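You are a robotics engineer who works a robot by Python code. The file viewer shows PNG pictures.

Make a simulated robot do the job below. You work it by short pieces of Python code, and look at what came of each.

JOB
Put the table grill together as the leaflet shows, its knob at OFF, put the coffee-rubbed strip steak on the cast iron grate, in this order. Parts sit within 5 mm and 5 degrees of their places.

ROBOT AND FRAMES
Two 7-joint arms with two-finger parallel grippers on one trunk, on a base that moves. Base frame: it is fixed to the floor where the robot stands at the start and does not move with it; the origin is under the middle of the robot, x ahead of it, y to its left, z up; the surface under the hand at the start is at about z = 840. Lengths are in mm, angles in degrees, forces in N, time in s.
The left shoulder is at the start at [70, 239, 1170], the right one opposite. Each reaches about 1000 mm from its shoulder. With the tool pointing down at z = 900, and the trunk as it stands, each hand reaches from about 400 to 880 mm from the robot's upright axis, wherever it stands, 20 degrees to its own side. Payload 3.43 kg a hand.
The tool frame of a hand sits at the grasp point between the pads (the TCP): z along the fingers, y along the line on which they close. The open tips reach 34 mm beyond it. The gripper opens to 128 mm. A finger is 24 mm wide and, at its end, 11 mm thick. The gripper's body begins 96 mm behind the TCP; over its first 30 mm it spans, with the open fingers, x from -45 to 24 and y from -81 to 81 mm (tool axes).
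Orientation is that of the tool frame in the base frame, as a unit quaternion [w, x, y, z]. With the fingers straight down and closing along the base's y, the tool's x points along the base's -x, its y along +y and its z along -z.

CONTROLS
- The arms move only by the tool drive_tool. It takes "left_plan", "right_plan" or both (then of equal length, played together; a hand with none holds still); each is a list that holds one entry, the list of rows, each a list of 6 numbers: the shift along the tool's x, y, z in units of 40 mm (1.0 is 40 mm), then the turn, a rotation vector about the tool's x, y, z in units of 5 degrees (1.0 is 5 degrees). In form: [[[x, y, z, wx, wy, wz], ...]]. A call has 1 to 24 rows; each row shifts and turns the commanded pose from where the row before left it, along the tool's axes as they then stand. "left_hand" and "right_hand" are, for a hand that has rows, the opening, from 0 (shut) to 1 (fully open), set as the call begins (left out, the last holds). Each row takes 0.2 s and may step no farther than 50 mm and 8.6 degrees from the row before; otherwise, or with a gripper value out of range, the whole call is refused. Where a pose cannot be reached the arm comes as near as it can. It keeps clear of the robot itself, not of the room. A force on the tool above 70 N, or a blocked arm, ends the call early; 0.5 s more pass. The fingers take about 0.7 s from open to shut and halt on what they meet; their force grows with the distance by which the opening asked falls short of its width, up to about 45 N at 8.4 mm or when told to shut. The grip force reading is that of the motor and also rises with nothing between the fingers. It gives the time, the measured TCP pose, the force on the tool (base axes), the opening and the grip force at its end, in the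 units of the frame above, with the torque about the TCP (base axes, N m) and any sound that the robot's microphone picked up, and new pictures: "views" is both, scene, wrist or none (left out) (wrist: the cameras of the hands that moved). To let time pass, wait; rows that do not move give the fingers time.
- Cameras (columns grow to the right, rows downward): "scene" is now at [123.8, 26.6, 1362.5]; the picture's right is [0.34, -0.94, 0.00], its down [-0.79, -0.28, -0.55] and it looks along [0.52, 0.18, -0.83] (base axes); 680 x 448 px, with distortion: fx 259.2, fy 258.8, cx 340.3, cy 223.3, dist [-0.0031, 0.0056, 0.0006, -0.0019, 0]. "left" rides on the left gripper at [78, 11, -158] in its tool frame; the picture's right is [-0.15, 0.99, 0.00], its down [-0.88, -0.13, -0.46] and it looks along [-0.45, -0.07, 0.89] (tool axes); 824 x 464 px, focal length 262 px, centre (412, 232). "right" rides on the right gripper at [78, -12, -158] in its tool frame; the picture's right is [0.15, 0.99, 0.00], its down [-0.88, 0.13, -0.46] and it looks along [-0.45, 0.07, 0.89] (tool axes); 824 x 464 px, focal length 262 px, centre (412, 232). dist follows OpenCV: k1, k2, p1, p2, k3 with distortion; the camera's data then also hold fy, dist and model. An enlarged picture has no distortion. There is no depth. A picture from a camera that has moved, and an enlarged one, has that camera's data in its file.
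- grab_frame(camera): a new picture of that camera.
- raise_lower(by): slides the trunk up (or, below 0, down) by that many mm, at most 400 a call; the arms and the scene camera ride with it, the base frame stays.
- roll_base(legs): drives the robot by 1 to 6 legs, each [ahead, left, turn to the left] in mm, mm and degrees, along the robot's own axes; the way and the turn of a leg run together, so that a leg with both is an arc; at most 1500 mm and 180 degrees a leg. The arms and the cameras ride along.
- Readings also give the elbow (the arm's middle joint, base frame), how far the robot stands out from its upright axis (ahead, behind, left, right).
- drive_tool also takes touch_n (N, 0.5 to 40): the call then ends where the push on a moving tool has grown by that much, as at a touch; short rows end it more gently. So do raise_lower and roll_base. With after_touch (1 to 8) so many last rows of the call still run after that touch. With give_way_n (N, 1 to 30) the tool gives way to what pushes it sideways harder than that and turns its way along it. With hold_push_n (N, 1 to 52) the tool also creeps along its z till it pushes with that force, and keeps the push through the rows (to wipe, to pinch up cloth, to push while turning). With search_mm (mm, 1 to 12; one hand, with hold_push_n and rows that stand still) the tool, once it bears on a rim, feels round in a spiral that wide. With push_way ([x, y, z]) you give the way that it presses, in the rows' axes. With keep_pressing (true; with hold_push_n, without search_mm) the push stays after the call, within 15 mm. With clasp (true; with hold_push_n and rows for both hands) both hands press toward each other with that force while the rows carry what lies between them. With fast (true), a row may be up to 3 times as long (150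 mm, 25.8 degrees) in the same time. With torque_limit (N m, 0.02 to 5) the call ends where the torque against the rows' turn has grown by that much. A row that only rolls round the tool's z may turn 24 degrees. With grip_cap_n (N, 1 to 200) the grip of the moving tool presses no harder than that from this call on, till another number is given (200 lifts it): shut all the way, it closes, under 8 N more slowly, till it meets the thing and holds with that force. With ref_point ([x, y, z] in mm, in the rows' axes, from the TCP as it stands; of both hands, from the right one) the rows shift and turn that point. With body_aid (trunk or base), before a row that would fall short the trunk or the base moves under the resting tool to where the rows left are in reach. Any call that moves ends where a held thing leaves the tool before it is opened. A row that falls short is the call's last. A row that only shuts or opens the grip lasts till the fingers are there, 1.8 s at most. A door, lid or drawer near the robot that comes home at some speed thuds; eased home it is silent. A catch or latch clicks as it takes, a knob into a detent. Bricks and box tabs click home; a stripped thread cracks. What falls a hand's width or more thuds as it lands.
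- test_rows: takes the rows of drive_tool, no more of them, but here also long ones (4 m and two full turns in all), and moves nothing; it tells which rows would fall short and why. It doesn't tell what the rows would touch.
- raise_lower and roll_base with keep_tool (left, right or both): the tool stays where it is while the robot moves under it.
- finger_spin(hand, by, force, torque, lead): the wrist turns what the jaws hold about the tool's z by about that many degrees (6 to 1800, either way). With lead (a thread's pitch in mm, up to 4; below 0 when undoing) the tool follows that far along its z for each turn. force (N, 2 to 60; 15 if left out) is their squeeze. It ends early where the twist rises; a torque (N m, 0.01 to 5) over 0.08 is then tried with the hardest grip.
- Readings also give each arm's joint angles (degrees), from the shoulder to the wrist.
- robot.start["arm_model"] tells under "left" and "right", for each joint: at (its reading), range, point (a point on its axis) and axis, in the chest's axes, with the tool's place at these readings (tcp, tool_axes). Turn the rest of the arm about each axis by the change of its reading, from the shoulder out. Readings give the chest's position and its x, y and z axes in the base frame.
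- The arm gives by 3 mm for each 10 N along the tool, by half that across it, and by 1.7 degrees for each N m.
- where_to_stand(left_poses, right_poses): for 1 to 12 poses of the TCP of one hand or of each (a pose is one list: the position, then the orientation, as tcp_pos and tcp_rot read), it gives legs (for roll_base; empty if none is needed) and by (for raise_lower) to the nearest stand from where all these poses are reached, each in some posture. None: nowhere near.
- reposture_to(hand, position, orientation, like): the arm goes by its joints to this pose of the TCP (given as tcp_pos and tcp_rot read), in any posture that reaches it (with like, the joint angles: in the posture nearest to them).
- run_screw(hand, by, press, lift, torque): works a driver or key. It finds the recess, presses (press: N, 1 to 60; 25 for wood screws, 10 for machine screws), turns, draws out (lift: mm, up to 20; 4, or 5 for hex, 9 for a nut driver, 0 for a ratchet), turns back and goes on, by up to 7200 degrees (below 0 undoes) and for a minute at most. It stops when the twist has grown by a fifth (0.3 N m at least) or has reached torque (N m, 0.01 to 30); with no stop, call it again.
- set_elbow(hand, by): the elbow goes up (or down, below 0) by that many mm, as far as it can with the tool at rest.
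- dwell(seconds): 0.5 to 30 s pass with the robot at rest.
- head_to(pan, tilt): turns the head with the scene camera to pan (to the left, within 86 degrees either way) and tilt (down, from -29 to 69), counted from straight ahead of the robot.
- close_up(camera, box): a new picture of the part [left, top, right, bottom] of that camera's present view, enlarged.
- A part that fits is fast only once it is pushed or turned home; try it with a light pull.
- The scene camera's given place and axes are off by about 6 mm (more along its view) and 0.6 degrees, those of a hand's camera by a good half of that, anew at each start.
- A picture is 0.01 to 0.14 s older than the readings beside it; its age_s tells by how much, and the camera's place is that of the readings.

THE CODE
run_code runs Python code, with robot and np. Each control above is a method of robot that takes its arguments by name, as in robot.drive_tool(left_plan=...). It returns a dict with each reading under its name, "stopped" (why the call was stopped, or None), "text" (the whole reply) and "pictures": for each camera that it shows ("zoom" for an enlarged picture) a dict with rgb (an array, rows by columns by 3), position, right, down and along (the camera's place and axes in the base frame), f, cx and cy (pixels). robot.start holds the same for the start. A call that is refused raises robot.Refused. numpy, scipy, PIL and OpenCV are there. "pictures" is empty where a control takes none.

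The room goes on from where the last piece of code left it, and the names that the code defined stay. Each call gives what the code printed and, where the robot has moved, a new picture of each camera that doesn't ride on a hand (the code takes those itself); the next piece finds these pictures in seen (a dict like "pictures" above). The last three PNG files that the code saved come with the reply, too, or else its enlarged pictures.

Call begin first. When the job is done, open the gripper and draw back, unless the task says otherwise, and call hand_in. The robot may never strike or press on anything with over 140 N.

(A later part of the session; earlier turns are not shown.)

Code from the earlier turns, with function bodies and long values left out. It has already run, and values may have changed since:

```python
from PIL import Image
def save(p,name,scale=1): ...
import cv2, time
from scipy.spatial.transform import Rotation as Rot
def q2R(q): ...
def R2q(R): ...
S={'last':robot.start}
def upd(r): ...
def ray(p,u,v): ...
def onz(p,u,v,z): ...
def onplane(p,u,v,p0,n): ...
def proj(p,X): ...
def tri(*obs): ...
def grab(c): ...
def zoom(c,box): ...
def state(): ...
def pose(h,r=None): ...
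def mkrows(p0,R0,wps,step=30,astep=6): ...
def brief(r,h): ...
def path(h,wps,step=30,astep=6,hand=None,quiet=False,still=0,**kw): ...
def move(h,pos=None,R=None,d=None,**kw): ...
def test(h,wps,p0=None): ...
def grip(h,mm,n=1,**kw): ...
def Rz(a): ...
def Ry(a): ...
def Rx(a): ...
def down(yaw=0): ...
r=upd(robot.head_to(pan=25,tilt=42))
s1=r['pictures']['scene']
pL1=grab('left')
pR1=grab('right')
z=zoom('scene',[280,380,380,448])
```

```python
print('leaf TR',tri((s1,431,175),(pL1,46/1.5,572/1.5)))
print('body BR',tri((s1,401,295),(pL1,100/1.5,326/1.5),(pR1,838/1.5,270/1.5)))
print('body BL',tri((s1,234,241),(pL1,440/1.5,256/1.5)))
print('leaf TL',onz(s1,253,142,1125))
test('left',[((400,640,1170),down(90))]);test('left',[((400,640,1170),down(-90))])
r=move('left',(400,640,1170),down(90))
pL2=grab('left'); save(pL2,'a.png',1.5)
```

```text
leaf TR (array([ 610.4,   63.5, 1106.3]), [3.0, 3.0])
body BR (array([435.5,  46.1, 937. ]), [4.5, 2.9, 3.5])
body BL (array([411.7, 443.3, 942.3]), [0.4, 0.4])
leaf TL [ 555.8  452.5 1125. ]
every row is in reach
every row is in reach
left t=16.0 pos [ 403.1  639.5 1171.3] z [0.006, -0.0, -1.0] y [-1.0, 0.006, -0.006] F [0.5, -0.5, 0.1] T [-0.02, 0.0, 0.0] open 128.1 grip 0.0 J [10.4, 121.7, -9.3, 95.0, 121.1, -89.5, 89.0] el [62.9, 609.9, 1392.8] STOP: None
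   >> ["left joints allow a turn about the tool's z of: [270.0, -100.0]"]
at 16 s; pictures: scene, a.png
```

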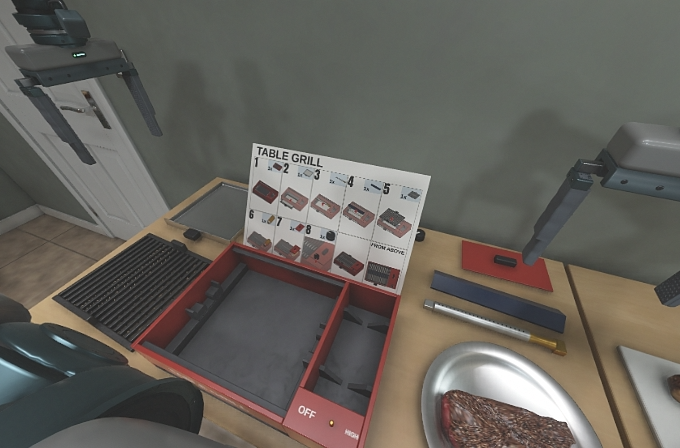

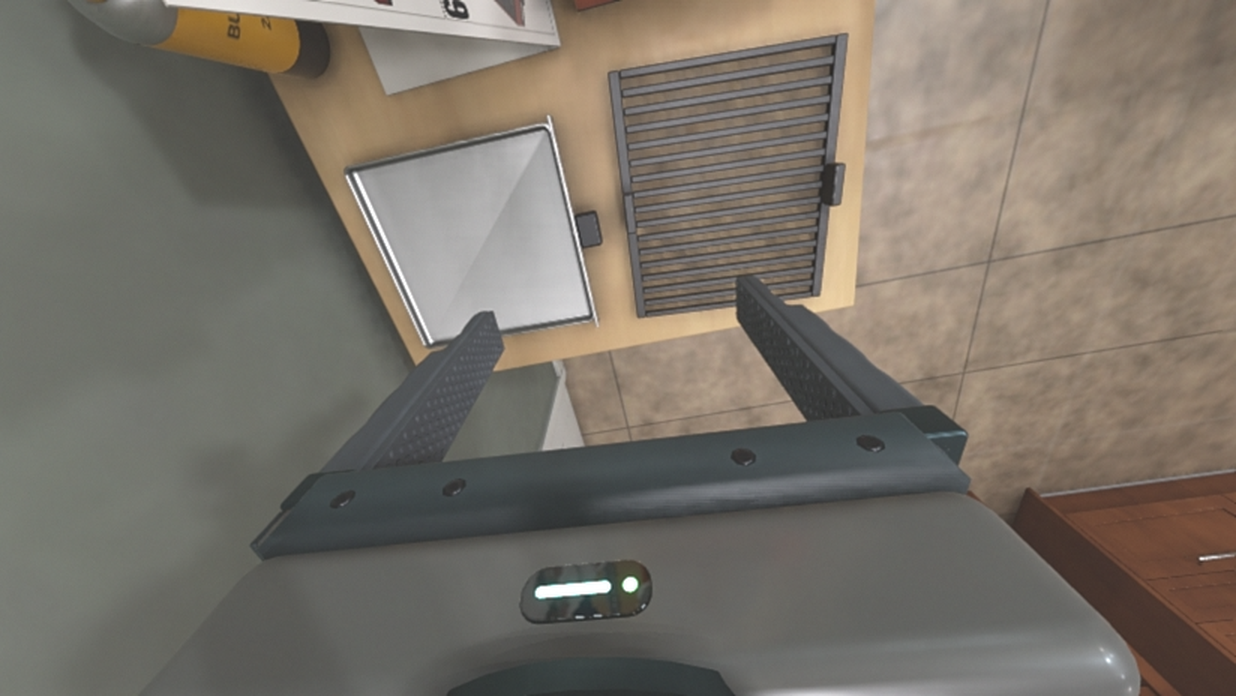

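```python
CAL={'left':[],'right':[]}
def shot(h,name=None,scale=1.5,cal=False):
    r=robot.grab_frame(camera=h); p=r['pictures'][h]
    p['tcp']=pose(h,r if h+'_tcp_pos' in r else None) if h!='scene' else None
    if name: save(p,name,scale)
    if cal: CAL[h].append(p)
    return p
r=robot.grab_frame(camera='left'); print(r.keys())
shot('left',cal=True)
move('left',(400,640,1180),down(40)); shot('left',cal=True)
move('left',(380,640,1180),down(-20)); shot('left',cal=True)
move('left',(380,640,1180),down(-60)); shot('left',cal=True)
move('left',(350,640,1180),down(-100)); pL3=shot('left','a.png',cal=True)
```

```text
dict_keys(['stopped', 'text', 'taken', 'pictures'])
left t=18.3 pos [ 400.7  641.5 1179. ] z [0.001, 0.003, -1.0] y [-0.646, 0.763, 0.001] F [-0.6, -0.3, -0.3] T [0.0, 0.03, -0.02] open 128.1 grip 0.1 J [12.1, 115.2, -2.1, 94.4, 115.5, -98.2, 43.2] el [64.5, 628.6, 1354.0] STOP: None
   >> ["left joints allow a turn about the tool's z of: [220.0, -150.0]"]
left t=21.1 pos [ 377.7  640.7 1182. ] z [-0.007, -0.003, -1.0] y [0.347, 0.938, -0.005] F [-0.7, -0.5, 0.0] T [0.01, 0.01, 0.0] open 128.1 grip 0.1 J [17.9, 115.6, -6.8, 96.7, 115.9, -99.1, -17.2] el [47.3, 630.1, 1352.1] STOP: None
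   >> ["left joints allow a turn about the tool's z of: [160.0, -210.0]"]
left t=23.0 pos [ 382.   638.6 1179. ] z [0.003, -0.002, -1.0] y [0.866, 0.5, 0.002] F [0.1, -0.7, 0.9] T [0.02, 0.0, 0.01] open 128.1 grip 0.1 J [18.0, 114.5, -5.8, 96.9, 115.1, -99.6, -56.0] el [48.2, 630.5, 1347.1] STOP: None
   >> ["left joints allow a turn about the tool's z of: [120.0, -250.0]"]
left t=25.0 pos [ 347.4  639.9 1178.2] z [-0.001, 0.007, -1.0] y [0.984, -0.176, -0.002] F [-0.2, 0.9, 0.2] T [-0.02, -0.01, -0.02] open 128.1 grip 0.1 J [27.3, 116.6, -14.6, 100.8, 115.7, -99.4, -97.0] el [15.6, 627.1, 1345.6] STOP: None
   >> ["left joints allow a turn about the tool's z of: [80.0, -290.0]"]
at 25 s; pictures: scene, a.png
```

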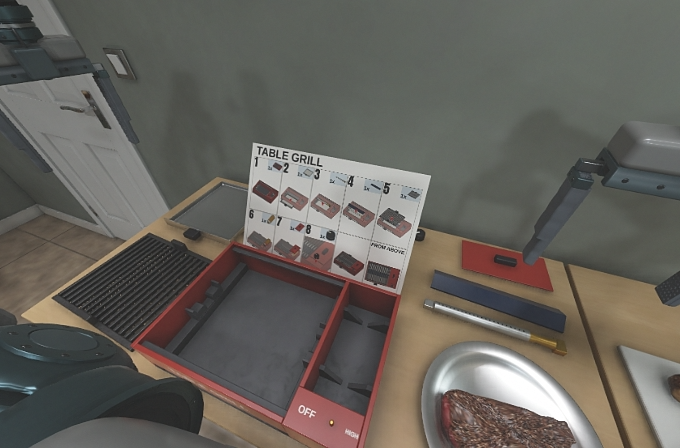

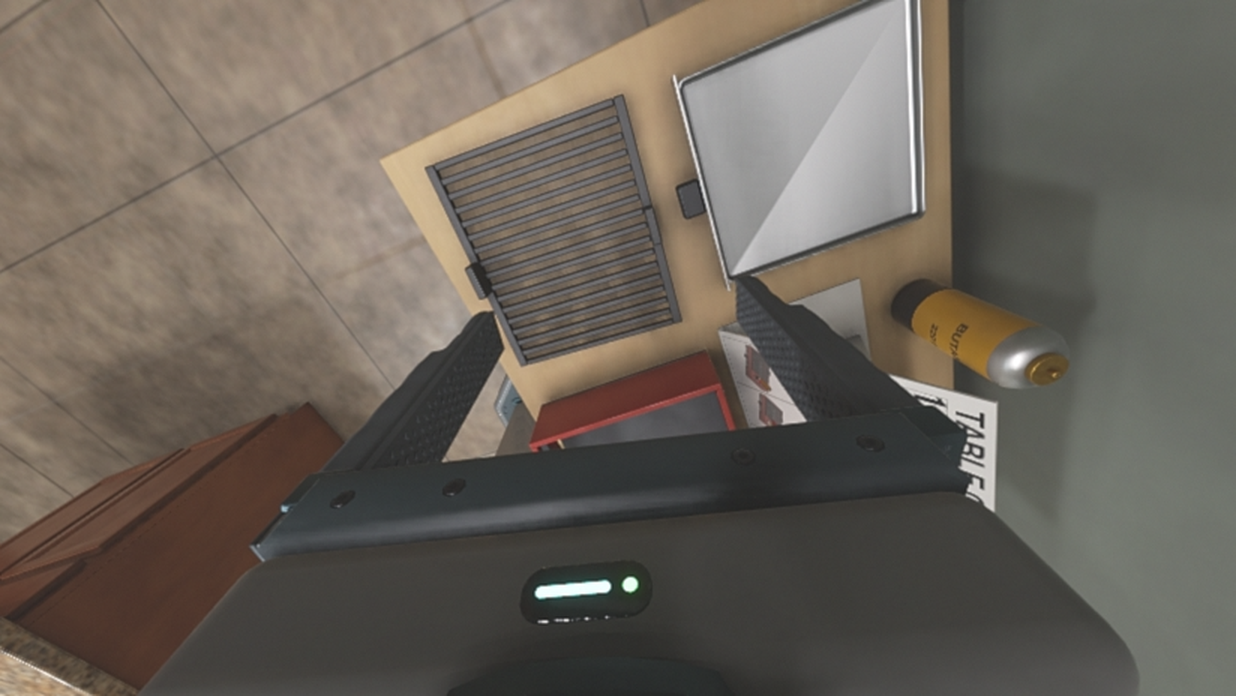

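```python
for uv in [(308,403),(345,445),(275,415)]:
    print(onz(pL3,uv[0]/1.5,uv[1]/1.5,0))
for uv in [(0,625),(95,690),(0,660)]:
    print(onz(pL3,uv[0]/1.5,uv[1]/1.5,900))
print('other',onz(pL2,1030/1.5,490/1.5,0),onz(pL2,1236/1.5,470/1.5,0))
print('table corners',onz(pL3,380/1.5,160/1.5,840),onz(pL2,853/1.5,305/1.5,840),onz(pL1,780/1.5,405/1.5,840))
r=upd(robot.head_to(pan=86,tilt=35)); save(r['pictures']['scene'],'a.png',1.5); sa=r['pictures']['scene']
r=upd(robot.head_to(pan=-86,tilt=35)); save(r['pictures']['scene'],'b.png',1.5); sb=r['pictures']['scene']
```

```text
[-1141.6   242.7     0. ]
[-1132.6     6.4     0. ]
[-1313.3   236.1     0. ]
[-1044.6   312.7   900. ]
[-1092.3    61.3   900. ]
[-1172.4   219.9   900. ]
other [-1281.6  2258.2     0. ] [-2152.   2262.6     0. ]
table corners [107.7 792.3 840. ] [113.5 793.7 840. ] [720.2 823.4 840. ]
at 30 s; pictures: scene, a.png, b.png
```

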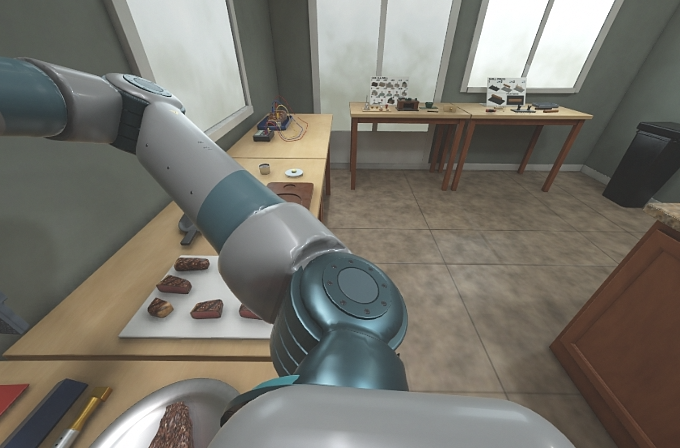

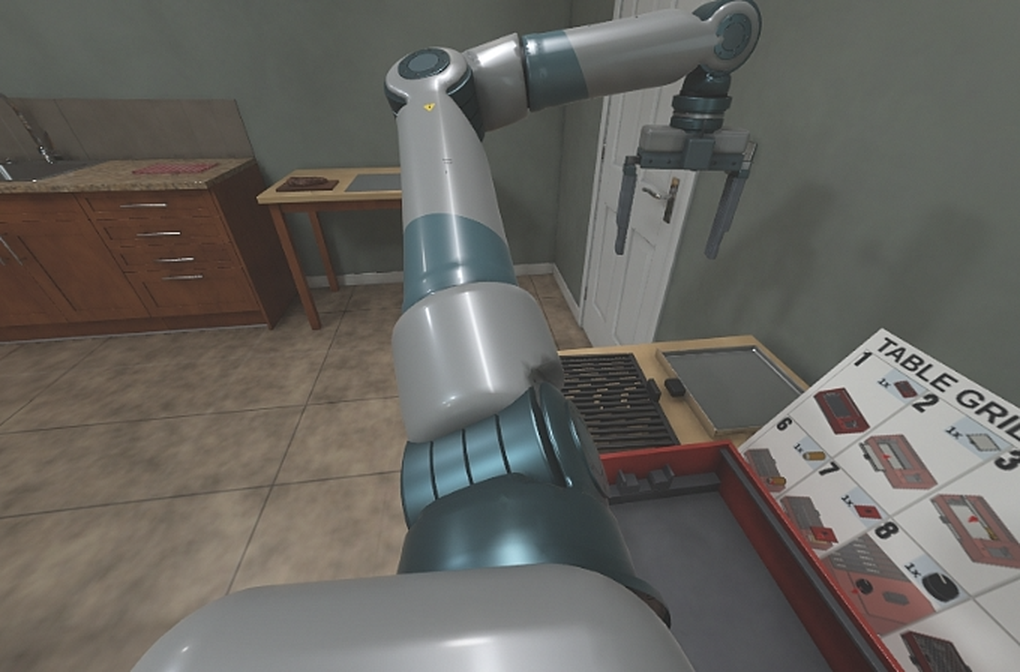

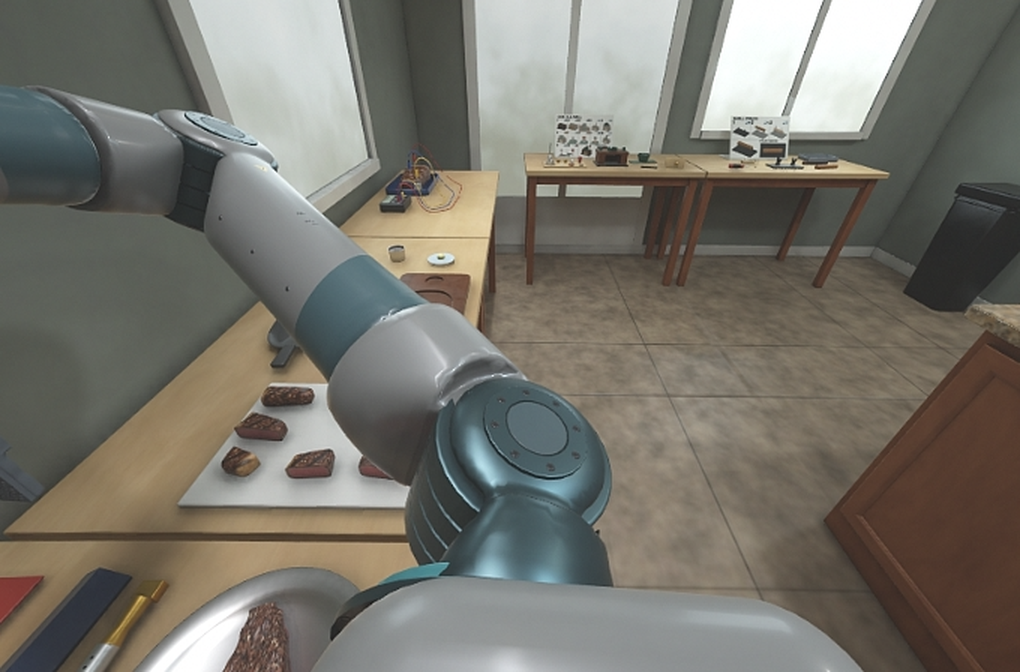

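```python
move('left',(400,600,1200),down(0))
move('right',(440,-200,1200),down(0))
r=upd(robot.roll_base(legs=[[-450,0,0],[0,250,0]])); print(r['text'])
r=upd(robot.head_to(pan=0,tilt=42)); s2=r['pictures']['scene']; save(s2,'a.png',2)
```

```text
left t=33.6 pos [ 401.2  600.8 1200.8] z [0.004, 0.0, -1.0] y [-0.002, 1.0, -0.0] F [0.2, 0.6, 0.8] T [0.01, 0.04, -0.02] open 128.1 grip 0.1 J [8.5, 132.0, -12.1, 98.0, 131.1, -83.8, -1.9] el [58.3, 560.6, 1450.4] STOP: None
   >> ["left joints allow a turn about the tool's z of: [180.0, -190.0]"]
right t=34.7 pos [ 440.9 -202.8 1199.9] z [0.0, 0.004, -1.0] y [0.0, 1.0, 0.004] F [0.1, -0.2, 0.4] T [0.0, -0.01, 0.02] open 128.1 grip 0.1 J [119.6, 44.4, -81.4, 118.1, -56.6, 104.3, -100.3] el [356.0, -515.1, 1335.5] STOP: None
   >> ["right joints allow a turn about the tool's z of: [300.0, -70.0]"]
time: 39.3
left_tcp_pos: [-50.0, 844.5, 1199.9]
left_tcp_rot: [0.001, 0.004, 1.0, -0.001]
left_wrist_force: [0.8, 0.1, 0.0]
left_wrist_torque: [-0.04, -0.01, -0.01]
left_opening: 128.1
left_grip_force: 0.1
left_joint angles: [8.4, 132.0, -12.1, 97.9, 131.1, -83.8, -2.0]
left_elbow: [-390.3, 807.2, 1451.2]
right_tcp_pos: [-16.9, 40.5, 1199.9]
right_tcp_rot: [-0.002, 0.004, 1.0, 0.0]
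right_wrist_force: [0.1, 0.0, -0.4]
right_wrist_torque: [-0.03, -0.04, 0.0]
right_opening: 128.1
right_grip_force: 0.0
right_joint angles: [119.6, 44.3, -81.4, 118.2, -56.6, 104.3, -100.2]
right_elbow: [-107.7, -268.9, 1335.8]
trunk travel left (down, up): [-649.0, 291.0]
robot x, y, heading: [-455.7, 250.7, -0.5]
stands out: [487.0, 299.0, 683.0, 587.0]
chest position: [-453.2, 249.4, 1167.7]
chest axes: [[1.0, -0.0089, -0.0027], [0.0089, 1.0, -0.0018], [0.0027, 0.0018, 1.0]]
head pan, tilt: [-85.9, 35.1]
at 41 s; pictures: scene, a.png
```

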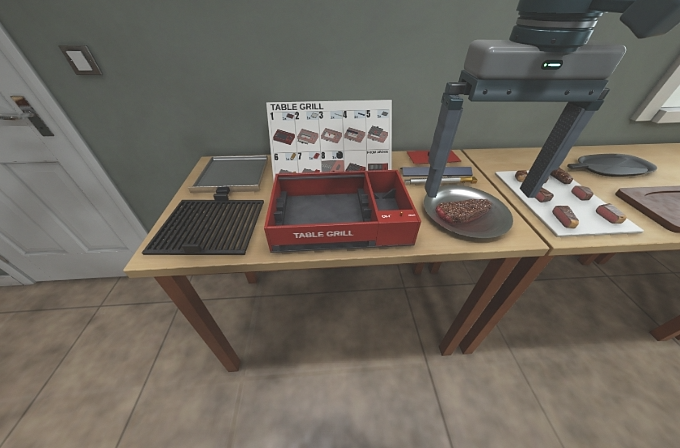

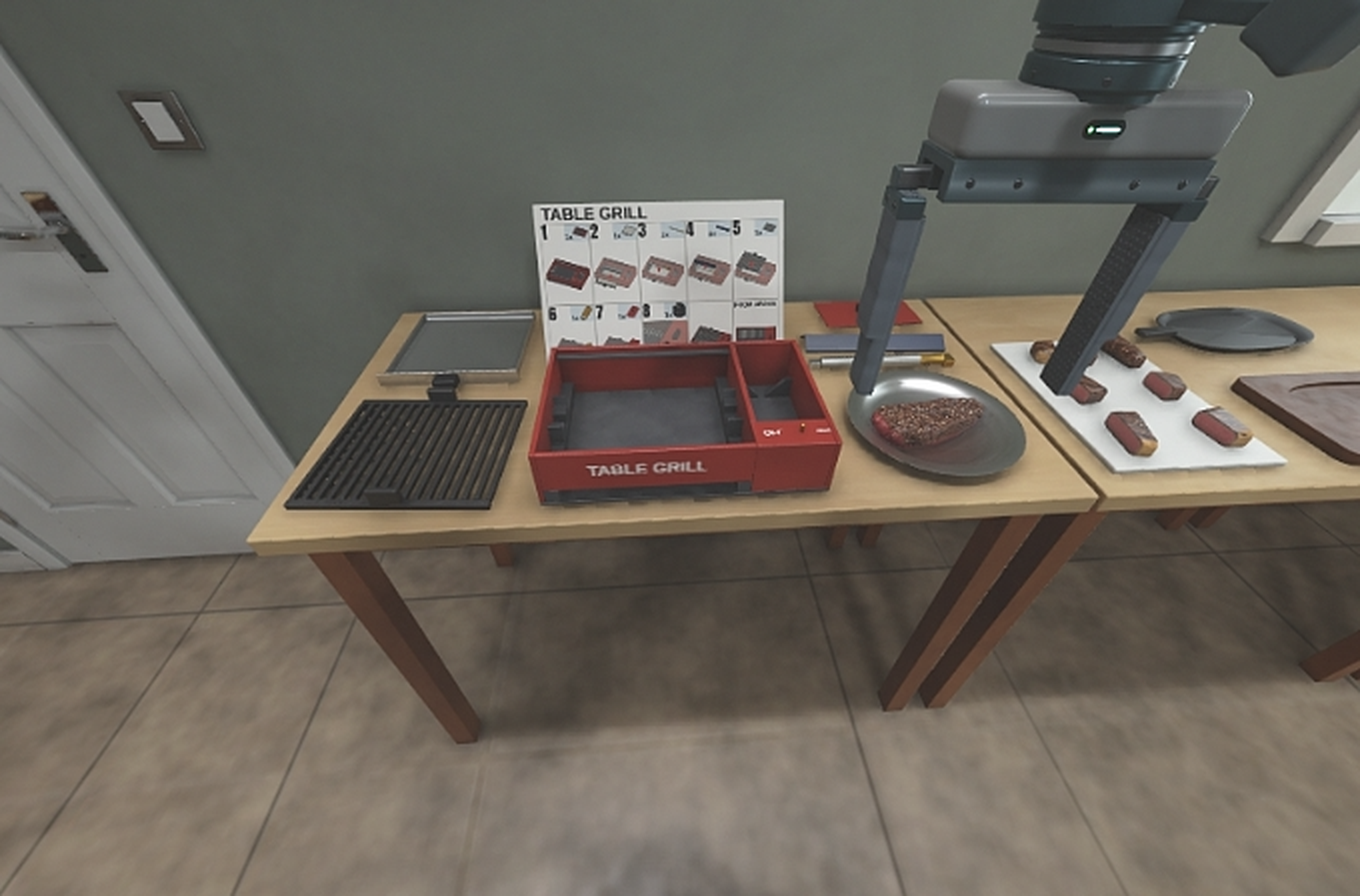

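```python
zs=zoom('scene',[260,190,400,270]); save(zs,'a.png',2)
zt=zoom('scene',[170,145,285,220]); save(zt,'b.png',2)
z=zoom('scene',[400,140,520,245]); save(z,'c.png',2)
for uv in [(468,742),(893,708),(935,705)]: print(onz(s2,uv[0]/2,uv[1]/2,0))
for uv in [(248,540),(1098,497),(405,313),(920,300)]: print(onz(s2,uv[0]/2,uv[1]/2,840))
```

```text
[143.6 757.1   0. ]
[ 211.3 -303.2    0. ]
[ 217.7 -413.5    0. ]
[108.3 801.  840. ]
[ 173.  -349.1  840. ]
[722.3 834.8 840. ]
[ 777.9 -310.5  840. ]
at 41 s; pictures: a.png, b.png, c.png
```

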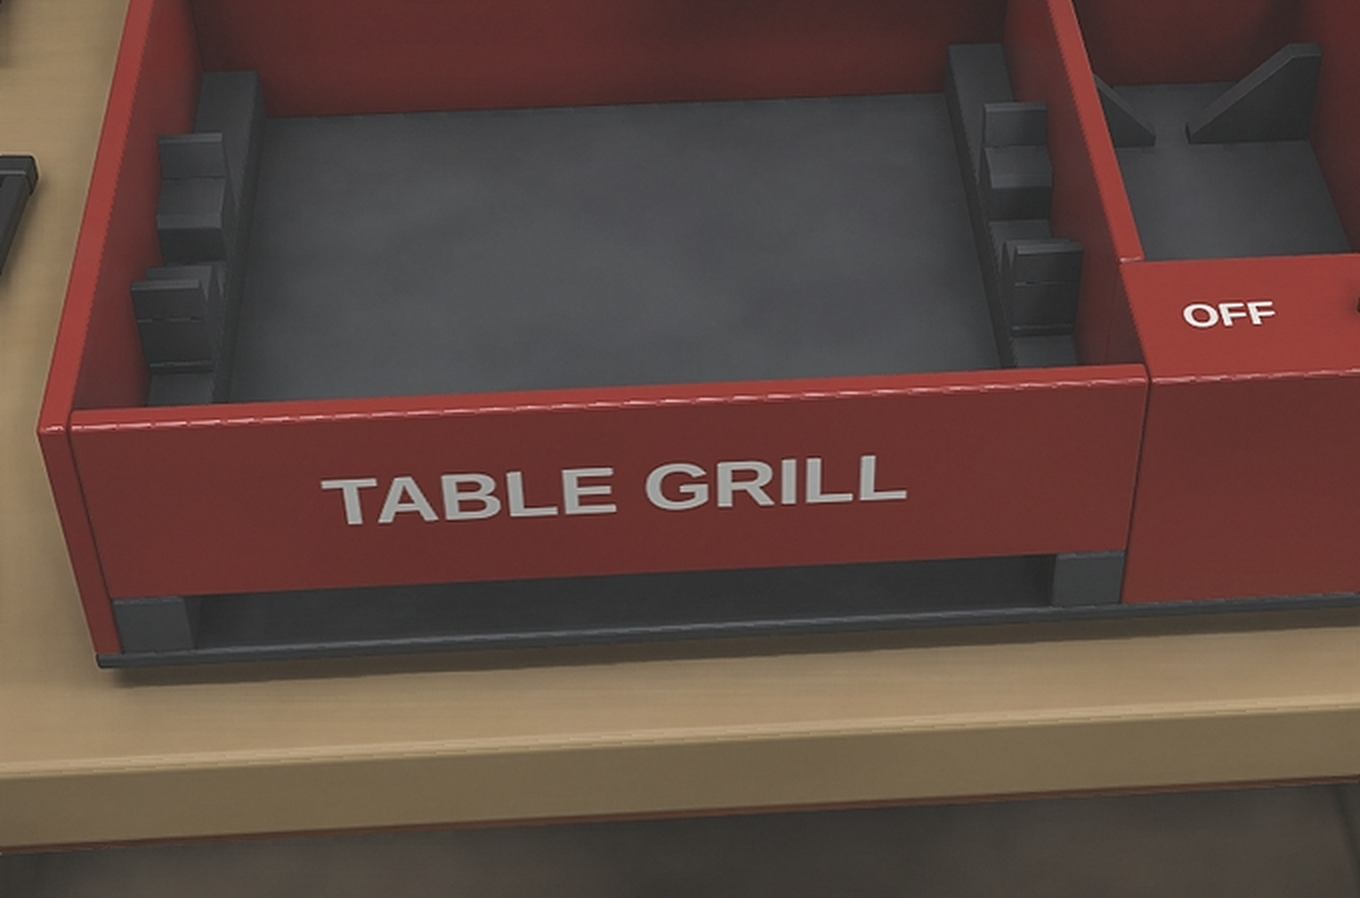

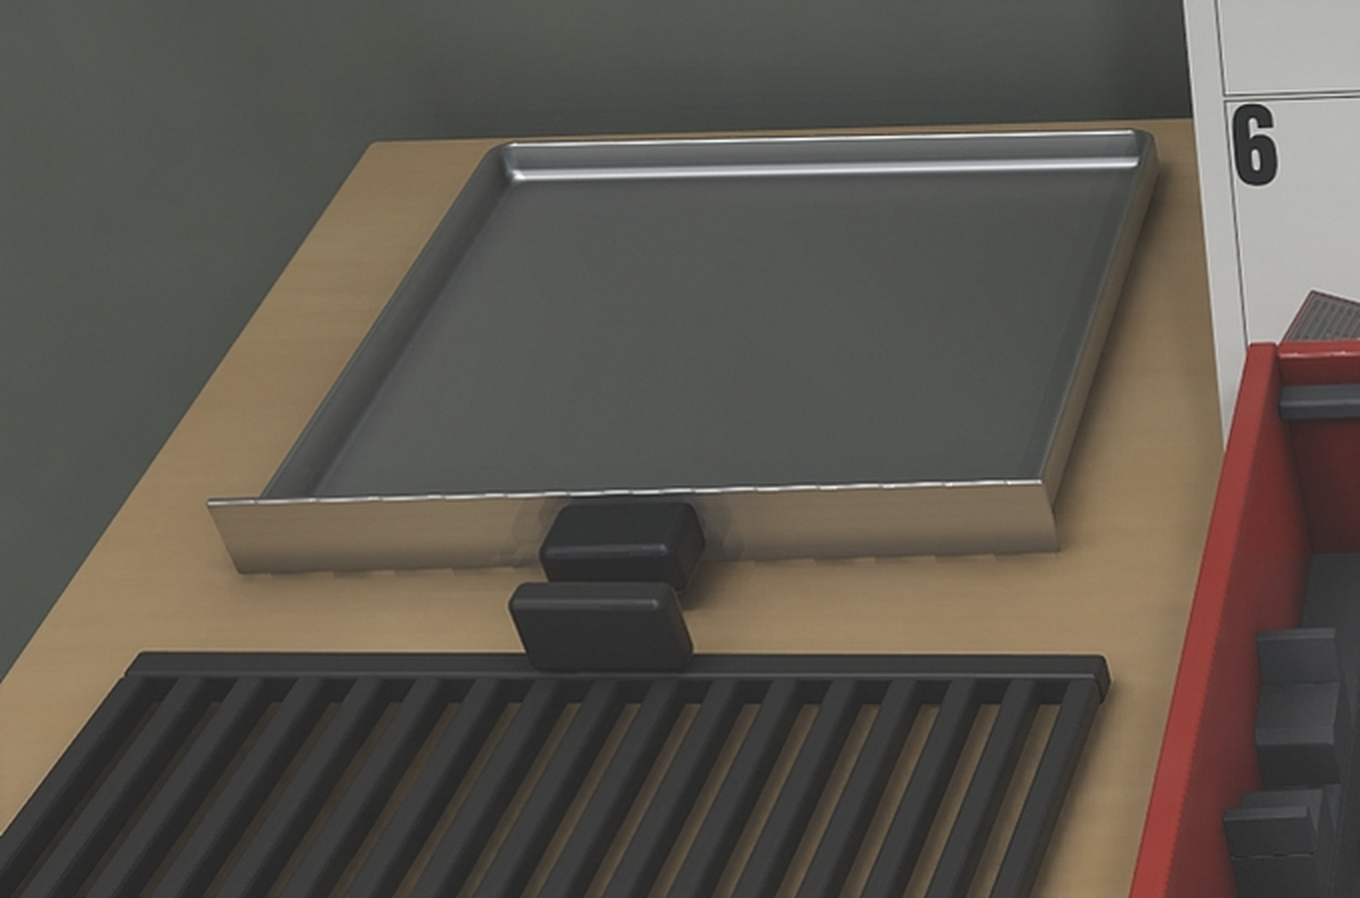

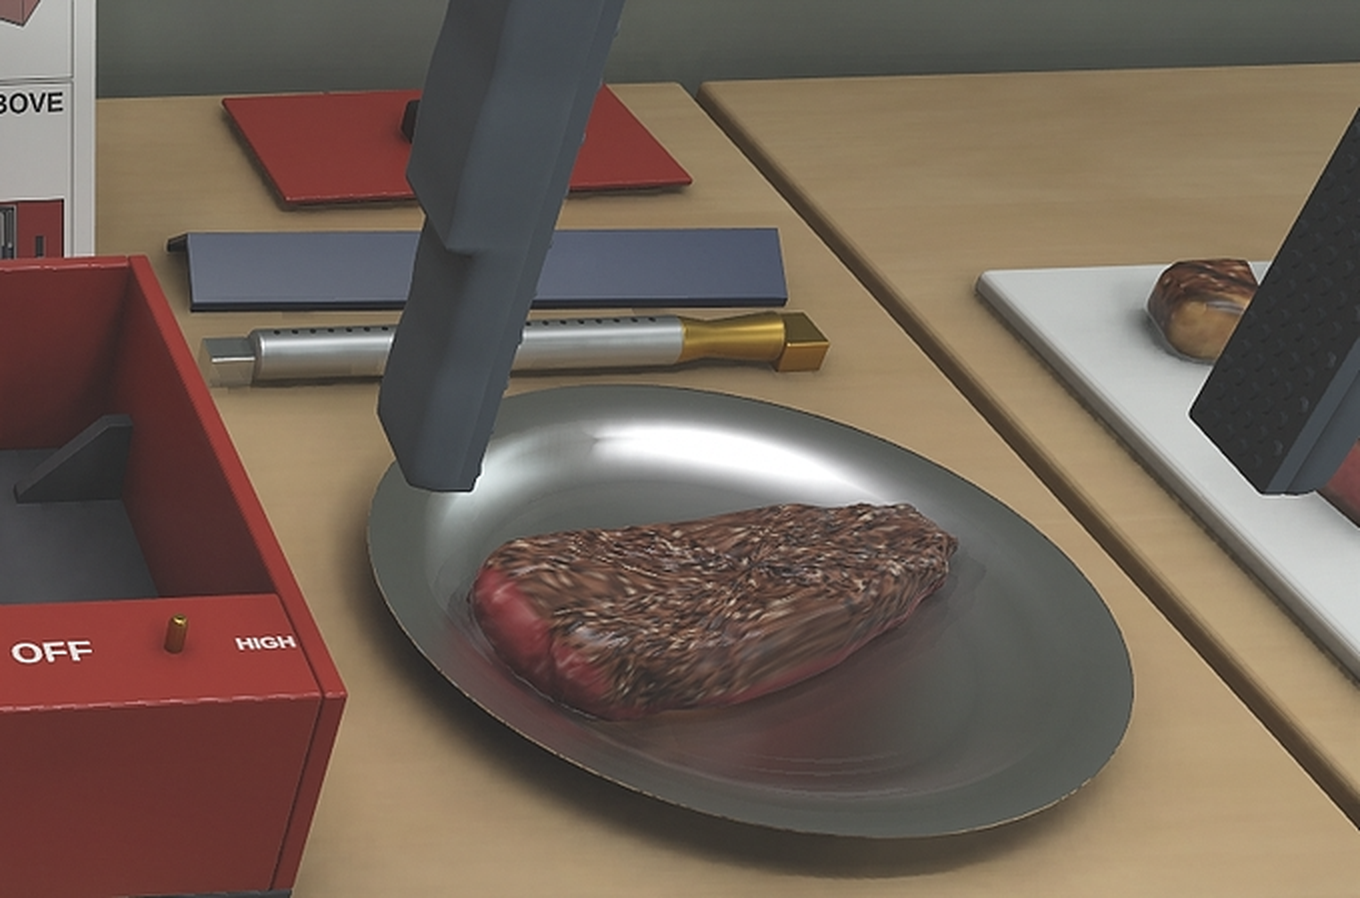

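```python
def hires(h,box=(0,0,824,348),k=2):
    # mosaic of enlarged pictures into one pinhole picture
    base=grab(h); W=base['rgb'].shape[1];H=base['rgb'].shape[0]
    tw,th=W/k,H/k
    l,t,r_,b=box
    F=base['f']*k; cx=(base['cx']-l)*k; cy=(base['cy']-t)*k
    out=np.zeros((int((b-t)*k),int((r_-l)*k),3),np.uint8)
    xs=np.linspace(l,max(l,r_-tw),int(np.ceil((r_-l)/tw-1e-6))); ys=np.linspace(t,max(t,b-th),int(np.ceil((b-t)/th-1e-6)))
    for x in xs:
        for y in ys:
            z=zoom(h,[x,y,min(W,x+tw),min(H,y+th)])
            s=F/z['f']; M=np.array([[s,0,cx-s*z['cx']],[0,s,cy-s*z['cy']]])
            w=cv2.warpAffine(z['rgb'],M,(out.shape[1],out.shape[0]),flags=cv2.INTER_CUBIC,borderMode=cv2.BORDER_REPLICATE)
            m=cv2.warpAffine(np.ones(z['rgb'].shape[:2],np.uint8),M,(out.shape[1],out.shape[0]),flags=cv2.INTER_NEAREST)>0
            out[m]=w[m]
    p=dict(base); p.pop('dist',None); p.pop('fy',None); p.update(rgb=out,f=F,cx=cx,cy=cy,k=k,box=box,cam=h); p['tcp']=pose(h) if h!='scene' else None
    return p
r=upd(robot.roll_base(legs=[[220,0,0]])); print(r['robot x, y, heading'])
move('right',(230,-200,1200),down(0))
move('left',(250,450,1150),down(0))
state()
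t=time.time(); p=hires('left'); print(time.time()-t); save(p,'a.png'); CAL={'left':[p],'right':[]}
z=zoom('left',[0,0,412,232]); print({k:v for k,v in z.items() if k!='rgb'},z['rgb'].shape)
```

```text
[-234.2, 248.7, -0.7]
right t=45.9 pos [ 228.7 -203.4 1201.1] z [0.004, 0.0, -1.0] y [0.0, 1.0, 0.0] F [-0.8, -0.3, 0.5] T [-0.01, 0.02, 0.0] open 128.1 grip 0.0 J [129.7, 67.5, -97.0, 105.5, -66.5, 113.9, -138.5] el [-23.9, -382.2, 1289.9] STOP: None
   >> ["right joints allow a turn about the tool's z of: [320.0, -30.0]"]
left t=50.2 pos [ 248.1  451.3 1150.5] z [-0.002, 0.004, -1.0] y [0.0, 1.0, 0.004] F [-0.6, 0.1, -0.2] T [-0.06, -0.03, -0.01] open 128.1 grip 0.0 J [-36.6, 140.7, 55.4, 116.5, 127.1, -78.0, 61.3] el [58.6, 730.9, 1436.6] STOP: None
   >> ["left joints allow a turn about the tool's z of: [240.0, -110.0]"]
4.687346935272217
{'position': array([ 171.7,  461.9, 1309.1]), 'right': array([0.1, 1. , 0. ]), 'down': array([ 0.9, -0.1,  0.5]), 'along': array([ 0.5, -0.1, -0.9]), 'f': 523.0, 'cx': 824.0, 'cy': 464.0, 'age_s': 0.053} (464, 824, 3)
at 51 s; pictures: scene, a.png
```

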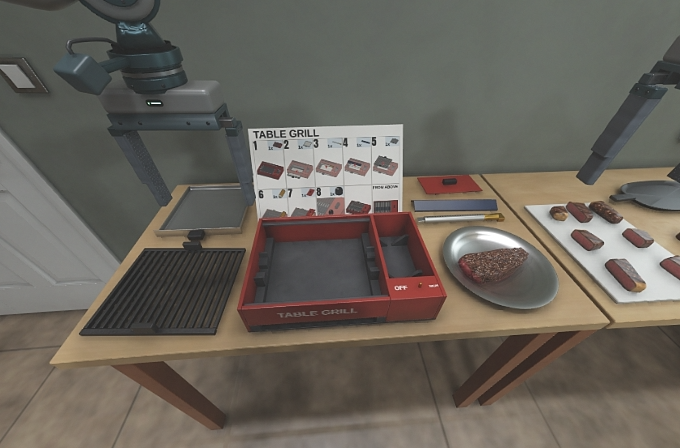

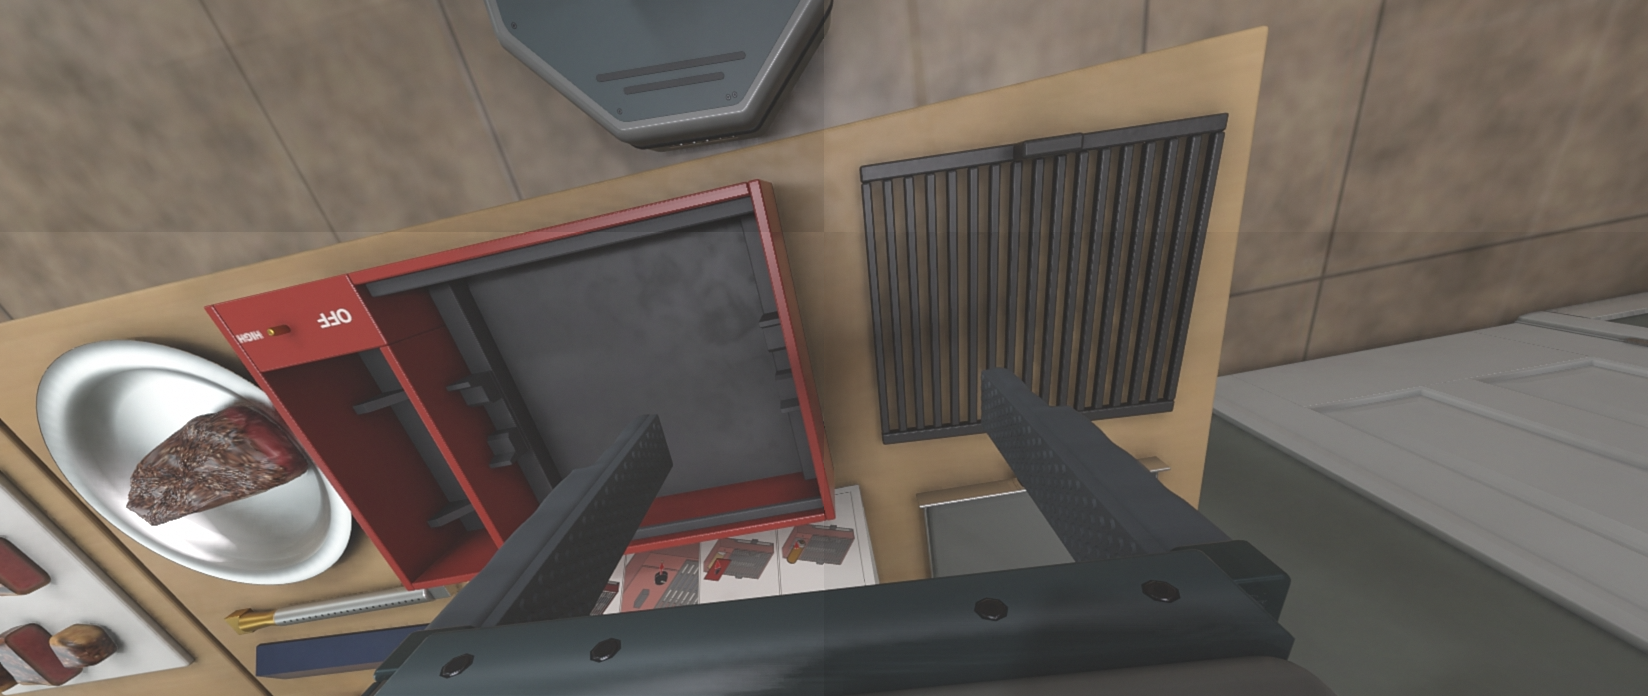

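```python
def view(h,pos,R,k=2,**kw):
    r=move(h,pos,R,quiet=True,**kw); state(); brief(S['last'],h); p=hires(h,k=k); CAL[h].append(p); return p
for pos,R in [((330,330,1110),down(0)),((330,300,1100),down(50)),((330,330,1100),down(100)),((330,330,1080),down(-40)),((330,300,1100),down(-85)),((360,330,1150),Ry(-25)@down(0)),((300,380,1080),Rx(-20)@down(10))]:
    view('left',pos,R)
def sheet(ps,name,w=824):
    ims=[cv2.resize(p['rgb'],(w,int(p['rgb'].shape[0]*w/p['rgb'].shape[1])),interpolation=cv2.INTER_AREA) for p in ps]
    if len(ims)%2: ims.append(np.zeros_like(ims[0]))
    Image.fromarray(np.vstack([np.hstack(ims[i:i+2]) for i in range(0,len(ims),2)])).save(name)
sheet(CAL['left'],'a.png')
```

```text
left t=53.0 pos [ 302.7  369.9 1121.3] z [-0.002, 0.004, -1.0] y [-0.002, 1.0, 0.004] F [0.7, -0.1, 0.0] T [0.01, 0.0, -0.01] open 128.1 grip 0.2 J [-66.0, 146.7, 87.7, 107.1, 112.2, -94.4, 74.9] el [179.3, 688.3, 1321.1] STOP: None
left t=54.4 pos [ 302.7  372.5 1120.9] z [-0.004, -0.004, -1.0] y [-0.028, 1.0, -0.004] F [-0.4, 0.4, -0.2] T [0.01, 0.0, -0.01] open 128.1 grip 0.1 J [-65.8, 146.5, 87.5, 107.2, 112.5, -94.1, 76.2] el [178.1, 689.7, 1321.2] STOP: None
left t=55.5 pos [ 302.1  371.2 1120.7] z [0.006, -0.004, -1.0] y [-0.08, 0.997, -0.004] F [-0.9, 0.4, 0.1] T [0.01, 0.0, 0.0] open 128.1 grip 0.1 J [-66.1, 146.6, 87.9, 107.6, 111.9, -94.1, 79.7] el [181.9, 689.6, 1321.4] STOP: None
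left t=56.4 pos [ 303.6  369.8 1120.1] z [0.006, -0.002, -1.0] y [-0.07, 0.998, -0.002] F [1.6, -0.2, 0.3] T [0.0, 0.01, -0.02] open 128.1 grip 0.1 J [-66.2, 146.6, 87.9, 107.5, 111.9, -94.2, 79.2] el [184.0, 686.6, 1321.4] STOP: None
left t=57.5 pos [ 304.   369.7 1120.5] z [0.002, -0.006, -1.0] y [-0.054, 0.999, -0.006] F [-0.1, -0.1, 0.5] T [-0.04, 0.01, -0.01] open 128.1 grip 0.0 J [-66.3, 146.6, 88.0, 107.4, 112.0, -94.1, 78.2] el [182.7, 690.3, 1320.9] STOP: None
left t=58.8 pos [ 305.1  368.9 1121.4] z [0.02, -0.003, -1.0] y [-0.054, 0.999, -0.005] F [0.1, 0.0, 1.0] T [0.0, 0.01, -0.02] open 128.1 grip 0.1 J [-65.9, 146.7, 87.9, 107.5, 111.4, -93.9, 78.3] el [181.8, 686.4, 1321.1] STOP: None
left t=60.7 pos [ 299.4  381.  1080.3] z [0.005, -0.342, -0.94] y [-0.175, 0.925, -0.337] F [-0.4, 0.0, -0.5] T [0.02, -0.03, 0.0] open 128.1 grip 0.0 J [-66.5, 134.6, 80.5, 114.0, 115.4, -71.6, 76.8] el [136.7, 762.5, 1292.4] STOP: None
at 61 s; pictures: scene, a.png
```

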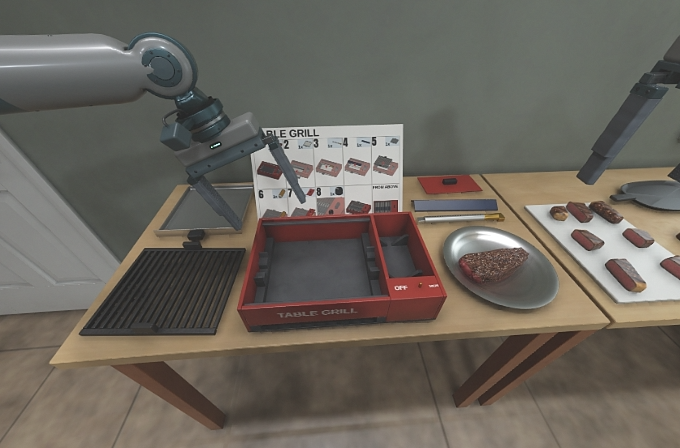

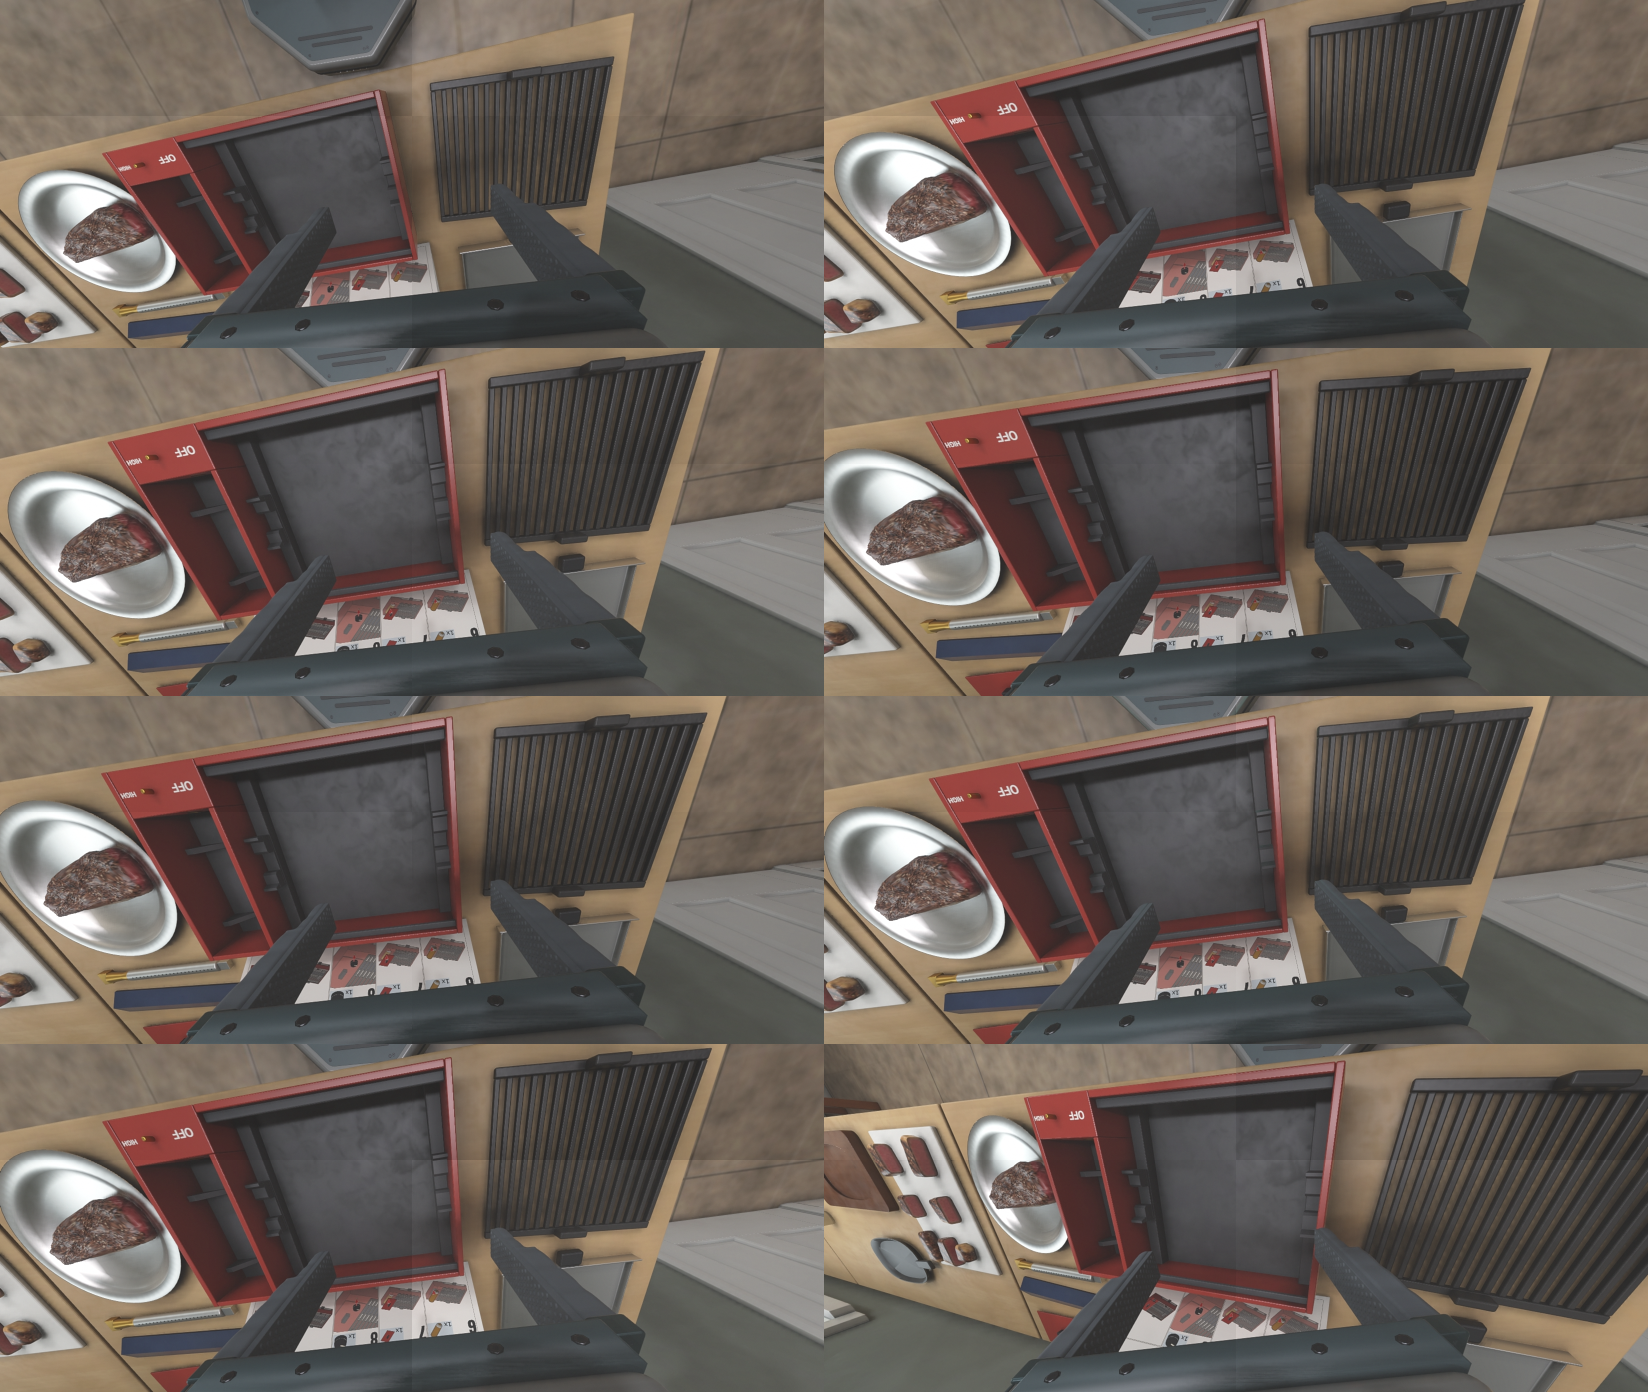

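```python
from scipy.optimize import least_squares
AM=robot.start['arm_model']
def fk(h,q,chest=None):
    m=AM[h]; R=np.eye(3);t=np.zeros(3); pts=[]
    for i in range(7):
        a=np.array(m['axis'][i]);a/=np.linalg.norm(a); p=np.array(m['point'][i])
        pts.append(R@p+t)
        Ri=Rot.from_rotvec(a*np.radians(q[i]-m['at'][i])).as_matrix()
        t=R@(p-Ri@p)+t; R=R@Ri
    P=R@np.array(m['tcp'])+t; Rt=R@np.array(m['tool_axes']).T
    if chest is None:
        c=np.array(S['last']['chest position']); C=np.array(S['last']['chest axes']).T
    else: c,C=chest
    return C@P+c, C@Rt, [C@p+c for p in pts]
print(fk('left',S['last']['left_joint angles'])[:2],pose('left'))
print(fk('right',S['last']['right_joint angles'])[0],pose('right')[0])
def ik(h,pos,R,q0,chest=None,w=0.02,center=True):
    rg=np.array(AM[h]['range']); mid=rg.mean(1); half=(rg[:,1]-rg[:,0])/2
    def f(q):
        P,Rt,_=fk(h,q,chest)
        return np.r_[P-pos, 5*np.degrees(Rot.from_matrix(R.T@Rt).as_rotvec()), (2*((q-mid)/half)**3 if center else w*(q-np.array(q0)))]
    s=least_squares(f,np.clip(q0,rg[:,0]+.1,rg[:,1]-.1),bounds=(rg[:,0],rg[:,1]),max_nfev=100)
    return s.x,np.linalg.norm(s.fun[:6])
def iks(h,pos,R,n=25,chest=None):
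    rg=np.array(AM[h]['range']); out=[]; rs=np.random.RandomState(0)
    for i in range(n):
        q,e=ik(h,np.array(pos,float),R,rs.uniform(rg[:,0],rg[:,1]),chest)
        if e<2 and not any(np.abs(q-o).max()<8 for o in out): out.append(q)
    for q in out: print(np.round(q),'margin %.0f'%np.minimum(q-rg[:,0],rg[:,1]-q).min(),'elbow',fk(h,q,chest)[2][3])
    return out
o=iks('left',(330,400,1100),down(0))
o=iks('right',(330,100,1100),down(0))
```

```text
(array([ 295.7,  379.6, 1082.5]), array([[-1. , -0.2,  0. ],
       [-0.2,  0.9, -0.3],
       [ 0.1, -0.3, -0.9]])) (array([ 299.4,  381. , 1080.3]), array([[-1. , -0.2,  0. ],
       [-0.2,  0.9, -0.3],
       [ 0.1, -0.3, -0.9]]))
[ 224.7 -205.3 1202.6] [ 228.6 -202.6 1201.3]
[ 117.   35. -102.  104.  -68.   89. -113.] margin 26 elbow [ 169.8  697.9 1331.9]
[ 116.   35. -101.  104.  112.  -90.   67.] margin 25 elbow [ 171.9  698.8 1326.3]
[ -55.  147.   66.  104.  -62.   81. -117.] margin 0 elbow [ 152.9  685.4 1375.9]
[-55. 147.  66. 104. 118. -81.  63.] margin 0 elbow [ 153.   685.4 1375.7]
[ 117.   32. -102.  102.  -67.   88. -113.] margin 27 elbow [ 172.5 -199.2 1335.3]
[ 116.   32. -100.  102.  112.  -89.   68.] margin 26 elbow [ 175.  -200.4 1328.8]
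at 61 s; pictures: none, as the robot has not moved
```

```python
def brief(r,h):
    p,R=pose(h,r)
    print(h,'t=%.1f'%r['time'],'pos',p,'z',np.round(R[:,2],3).tolist(),'y',np.round(R[:,1],3).tolist(),'F',r[h+'_wrist_force'],'T',r[h+'_wrist_torque'],'open',r[h+'_opening'],'grip',r[h+'_grip_force'],'J',np.round(r[h+'_joint angles']).astype(int).tolist(),'STOP: %s'%r['stopped'] if r['stopped'] else '')
    ex=extra(r)
    if ex: print('   >>',ex)
def extra(r): return [l for l in r['text'].split('\n') if not any(l.startswith(k) for k in ['time','left_','right_','trunk travel','robot x','stands','chest','head','left joints allow','right joints allow'])]
def path(h,wps,step=30,astep=6,hand=None,quiet=False,still=0,**kw):
    p,R=pose(h); rows=mkrows(p,R,wps,step,astep)+[[0]*6]*still
    for i in range(0,len(rows),24):
        a={h+'_plan':[rows[i:i+24]]}
        if hand is not None: a[h+'_hand']=hand
        r=upd(robot.drive_tool(**a,**kw))
        if r['stopped'] or any('short' in l for l in extra(r)): break
    if not quiet or r['stopped'] or extra(r): brief(r,h)
    return r
def base(legs,**kw):
    r=upd(robot.roll_base(legs=legs,**kw)); print('base',r['robot x, y, heading'],'chest',r['chest position'],r['stopped'],extra(r)); return r
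def goto(x,y,hd=0,**kw):
    X,Y,H=S['last']['robot x, y, heading']; d=Rz(-H)@np.array([x-X,y-Y,0])
    legs=[[float(d[0]),float(d[1]),0.]]
    if abs(hd-H)>1: legs.append([0,0,float(hd-H)])
    return base(legs,**kw)
move('left',(270,480,1150),down(0))
base([[-300,0,0]])
p,R=pose('left')
try:
    r=upd(robot.reposture_to(hand='left',position=[-20,560,1150],orientation=R2q(down(0)),like=[116,35,-101,104,112,-90,67])); brief(r,'left')
except robot.Refused as e: print(e)
```

```text
left t=62.3 pos [ 270.2  480.  1147.2] z [-0.002, -0.002, -1.0] y [-0.0, 1.0, -0.002] F [-0.2, -0.3, 0.7] T [0.01, 0.0, -0.02] open 128.1 grip 0.0 J [-46, 135, 66, 113, 121, -87, 62] 
base [-541.6, 246.3, -0.1] chest [-537.8, 247.5, 1169.5] None []
left t=73.1 pos [ -21.   559.6 1149.6] z [0.002, 0.002, -1.0] y [-0.002, 1.0, 0.002] F [0.7, -0.7, -1.1] T [0.03, 0.0, -0.01] open 128.1 grip 0.0 J [121, 55, -96, 109, 113, -102, 56]
at 73 s; pictures: scene
```

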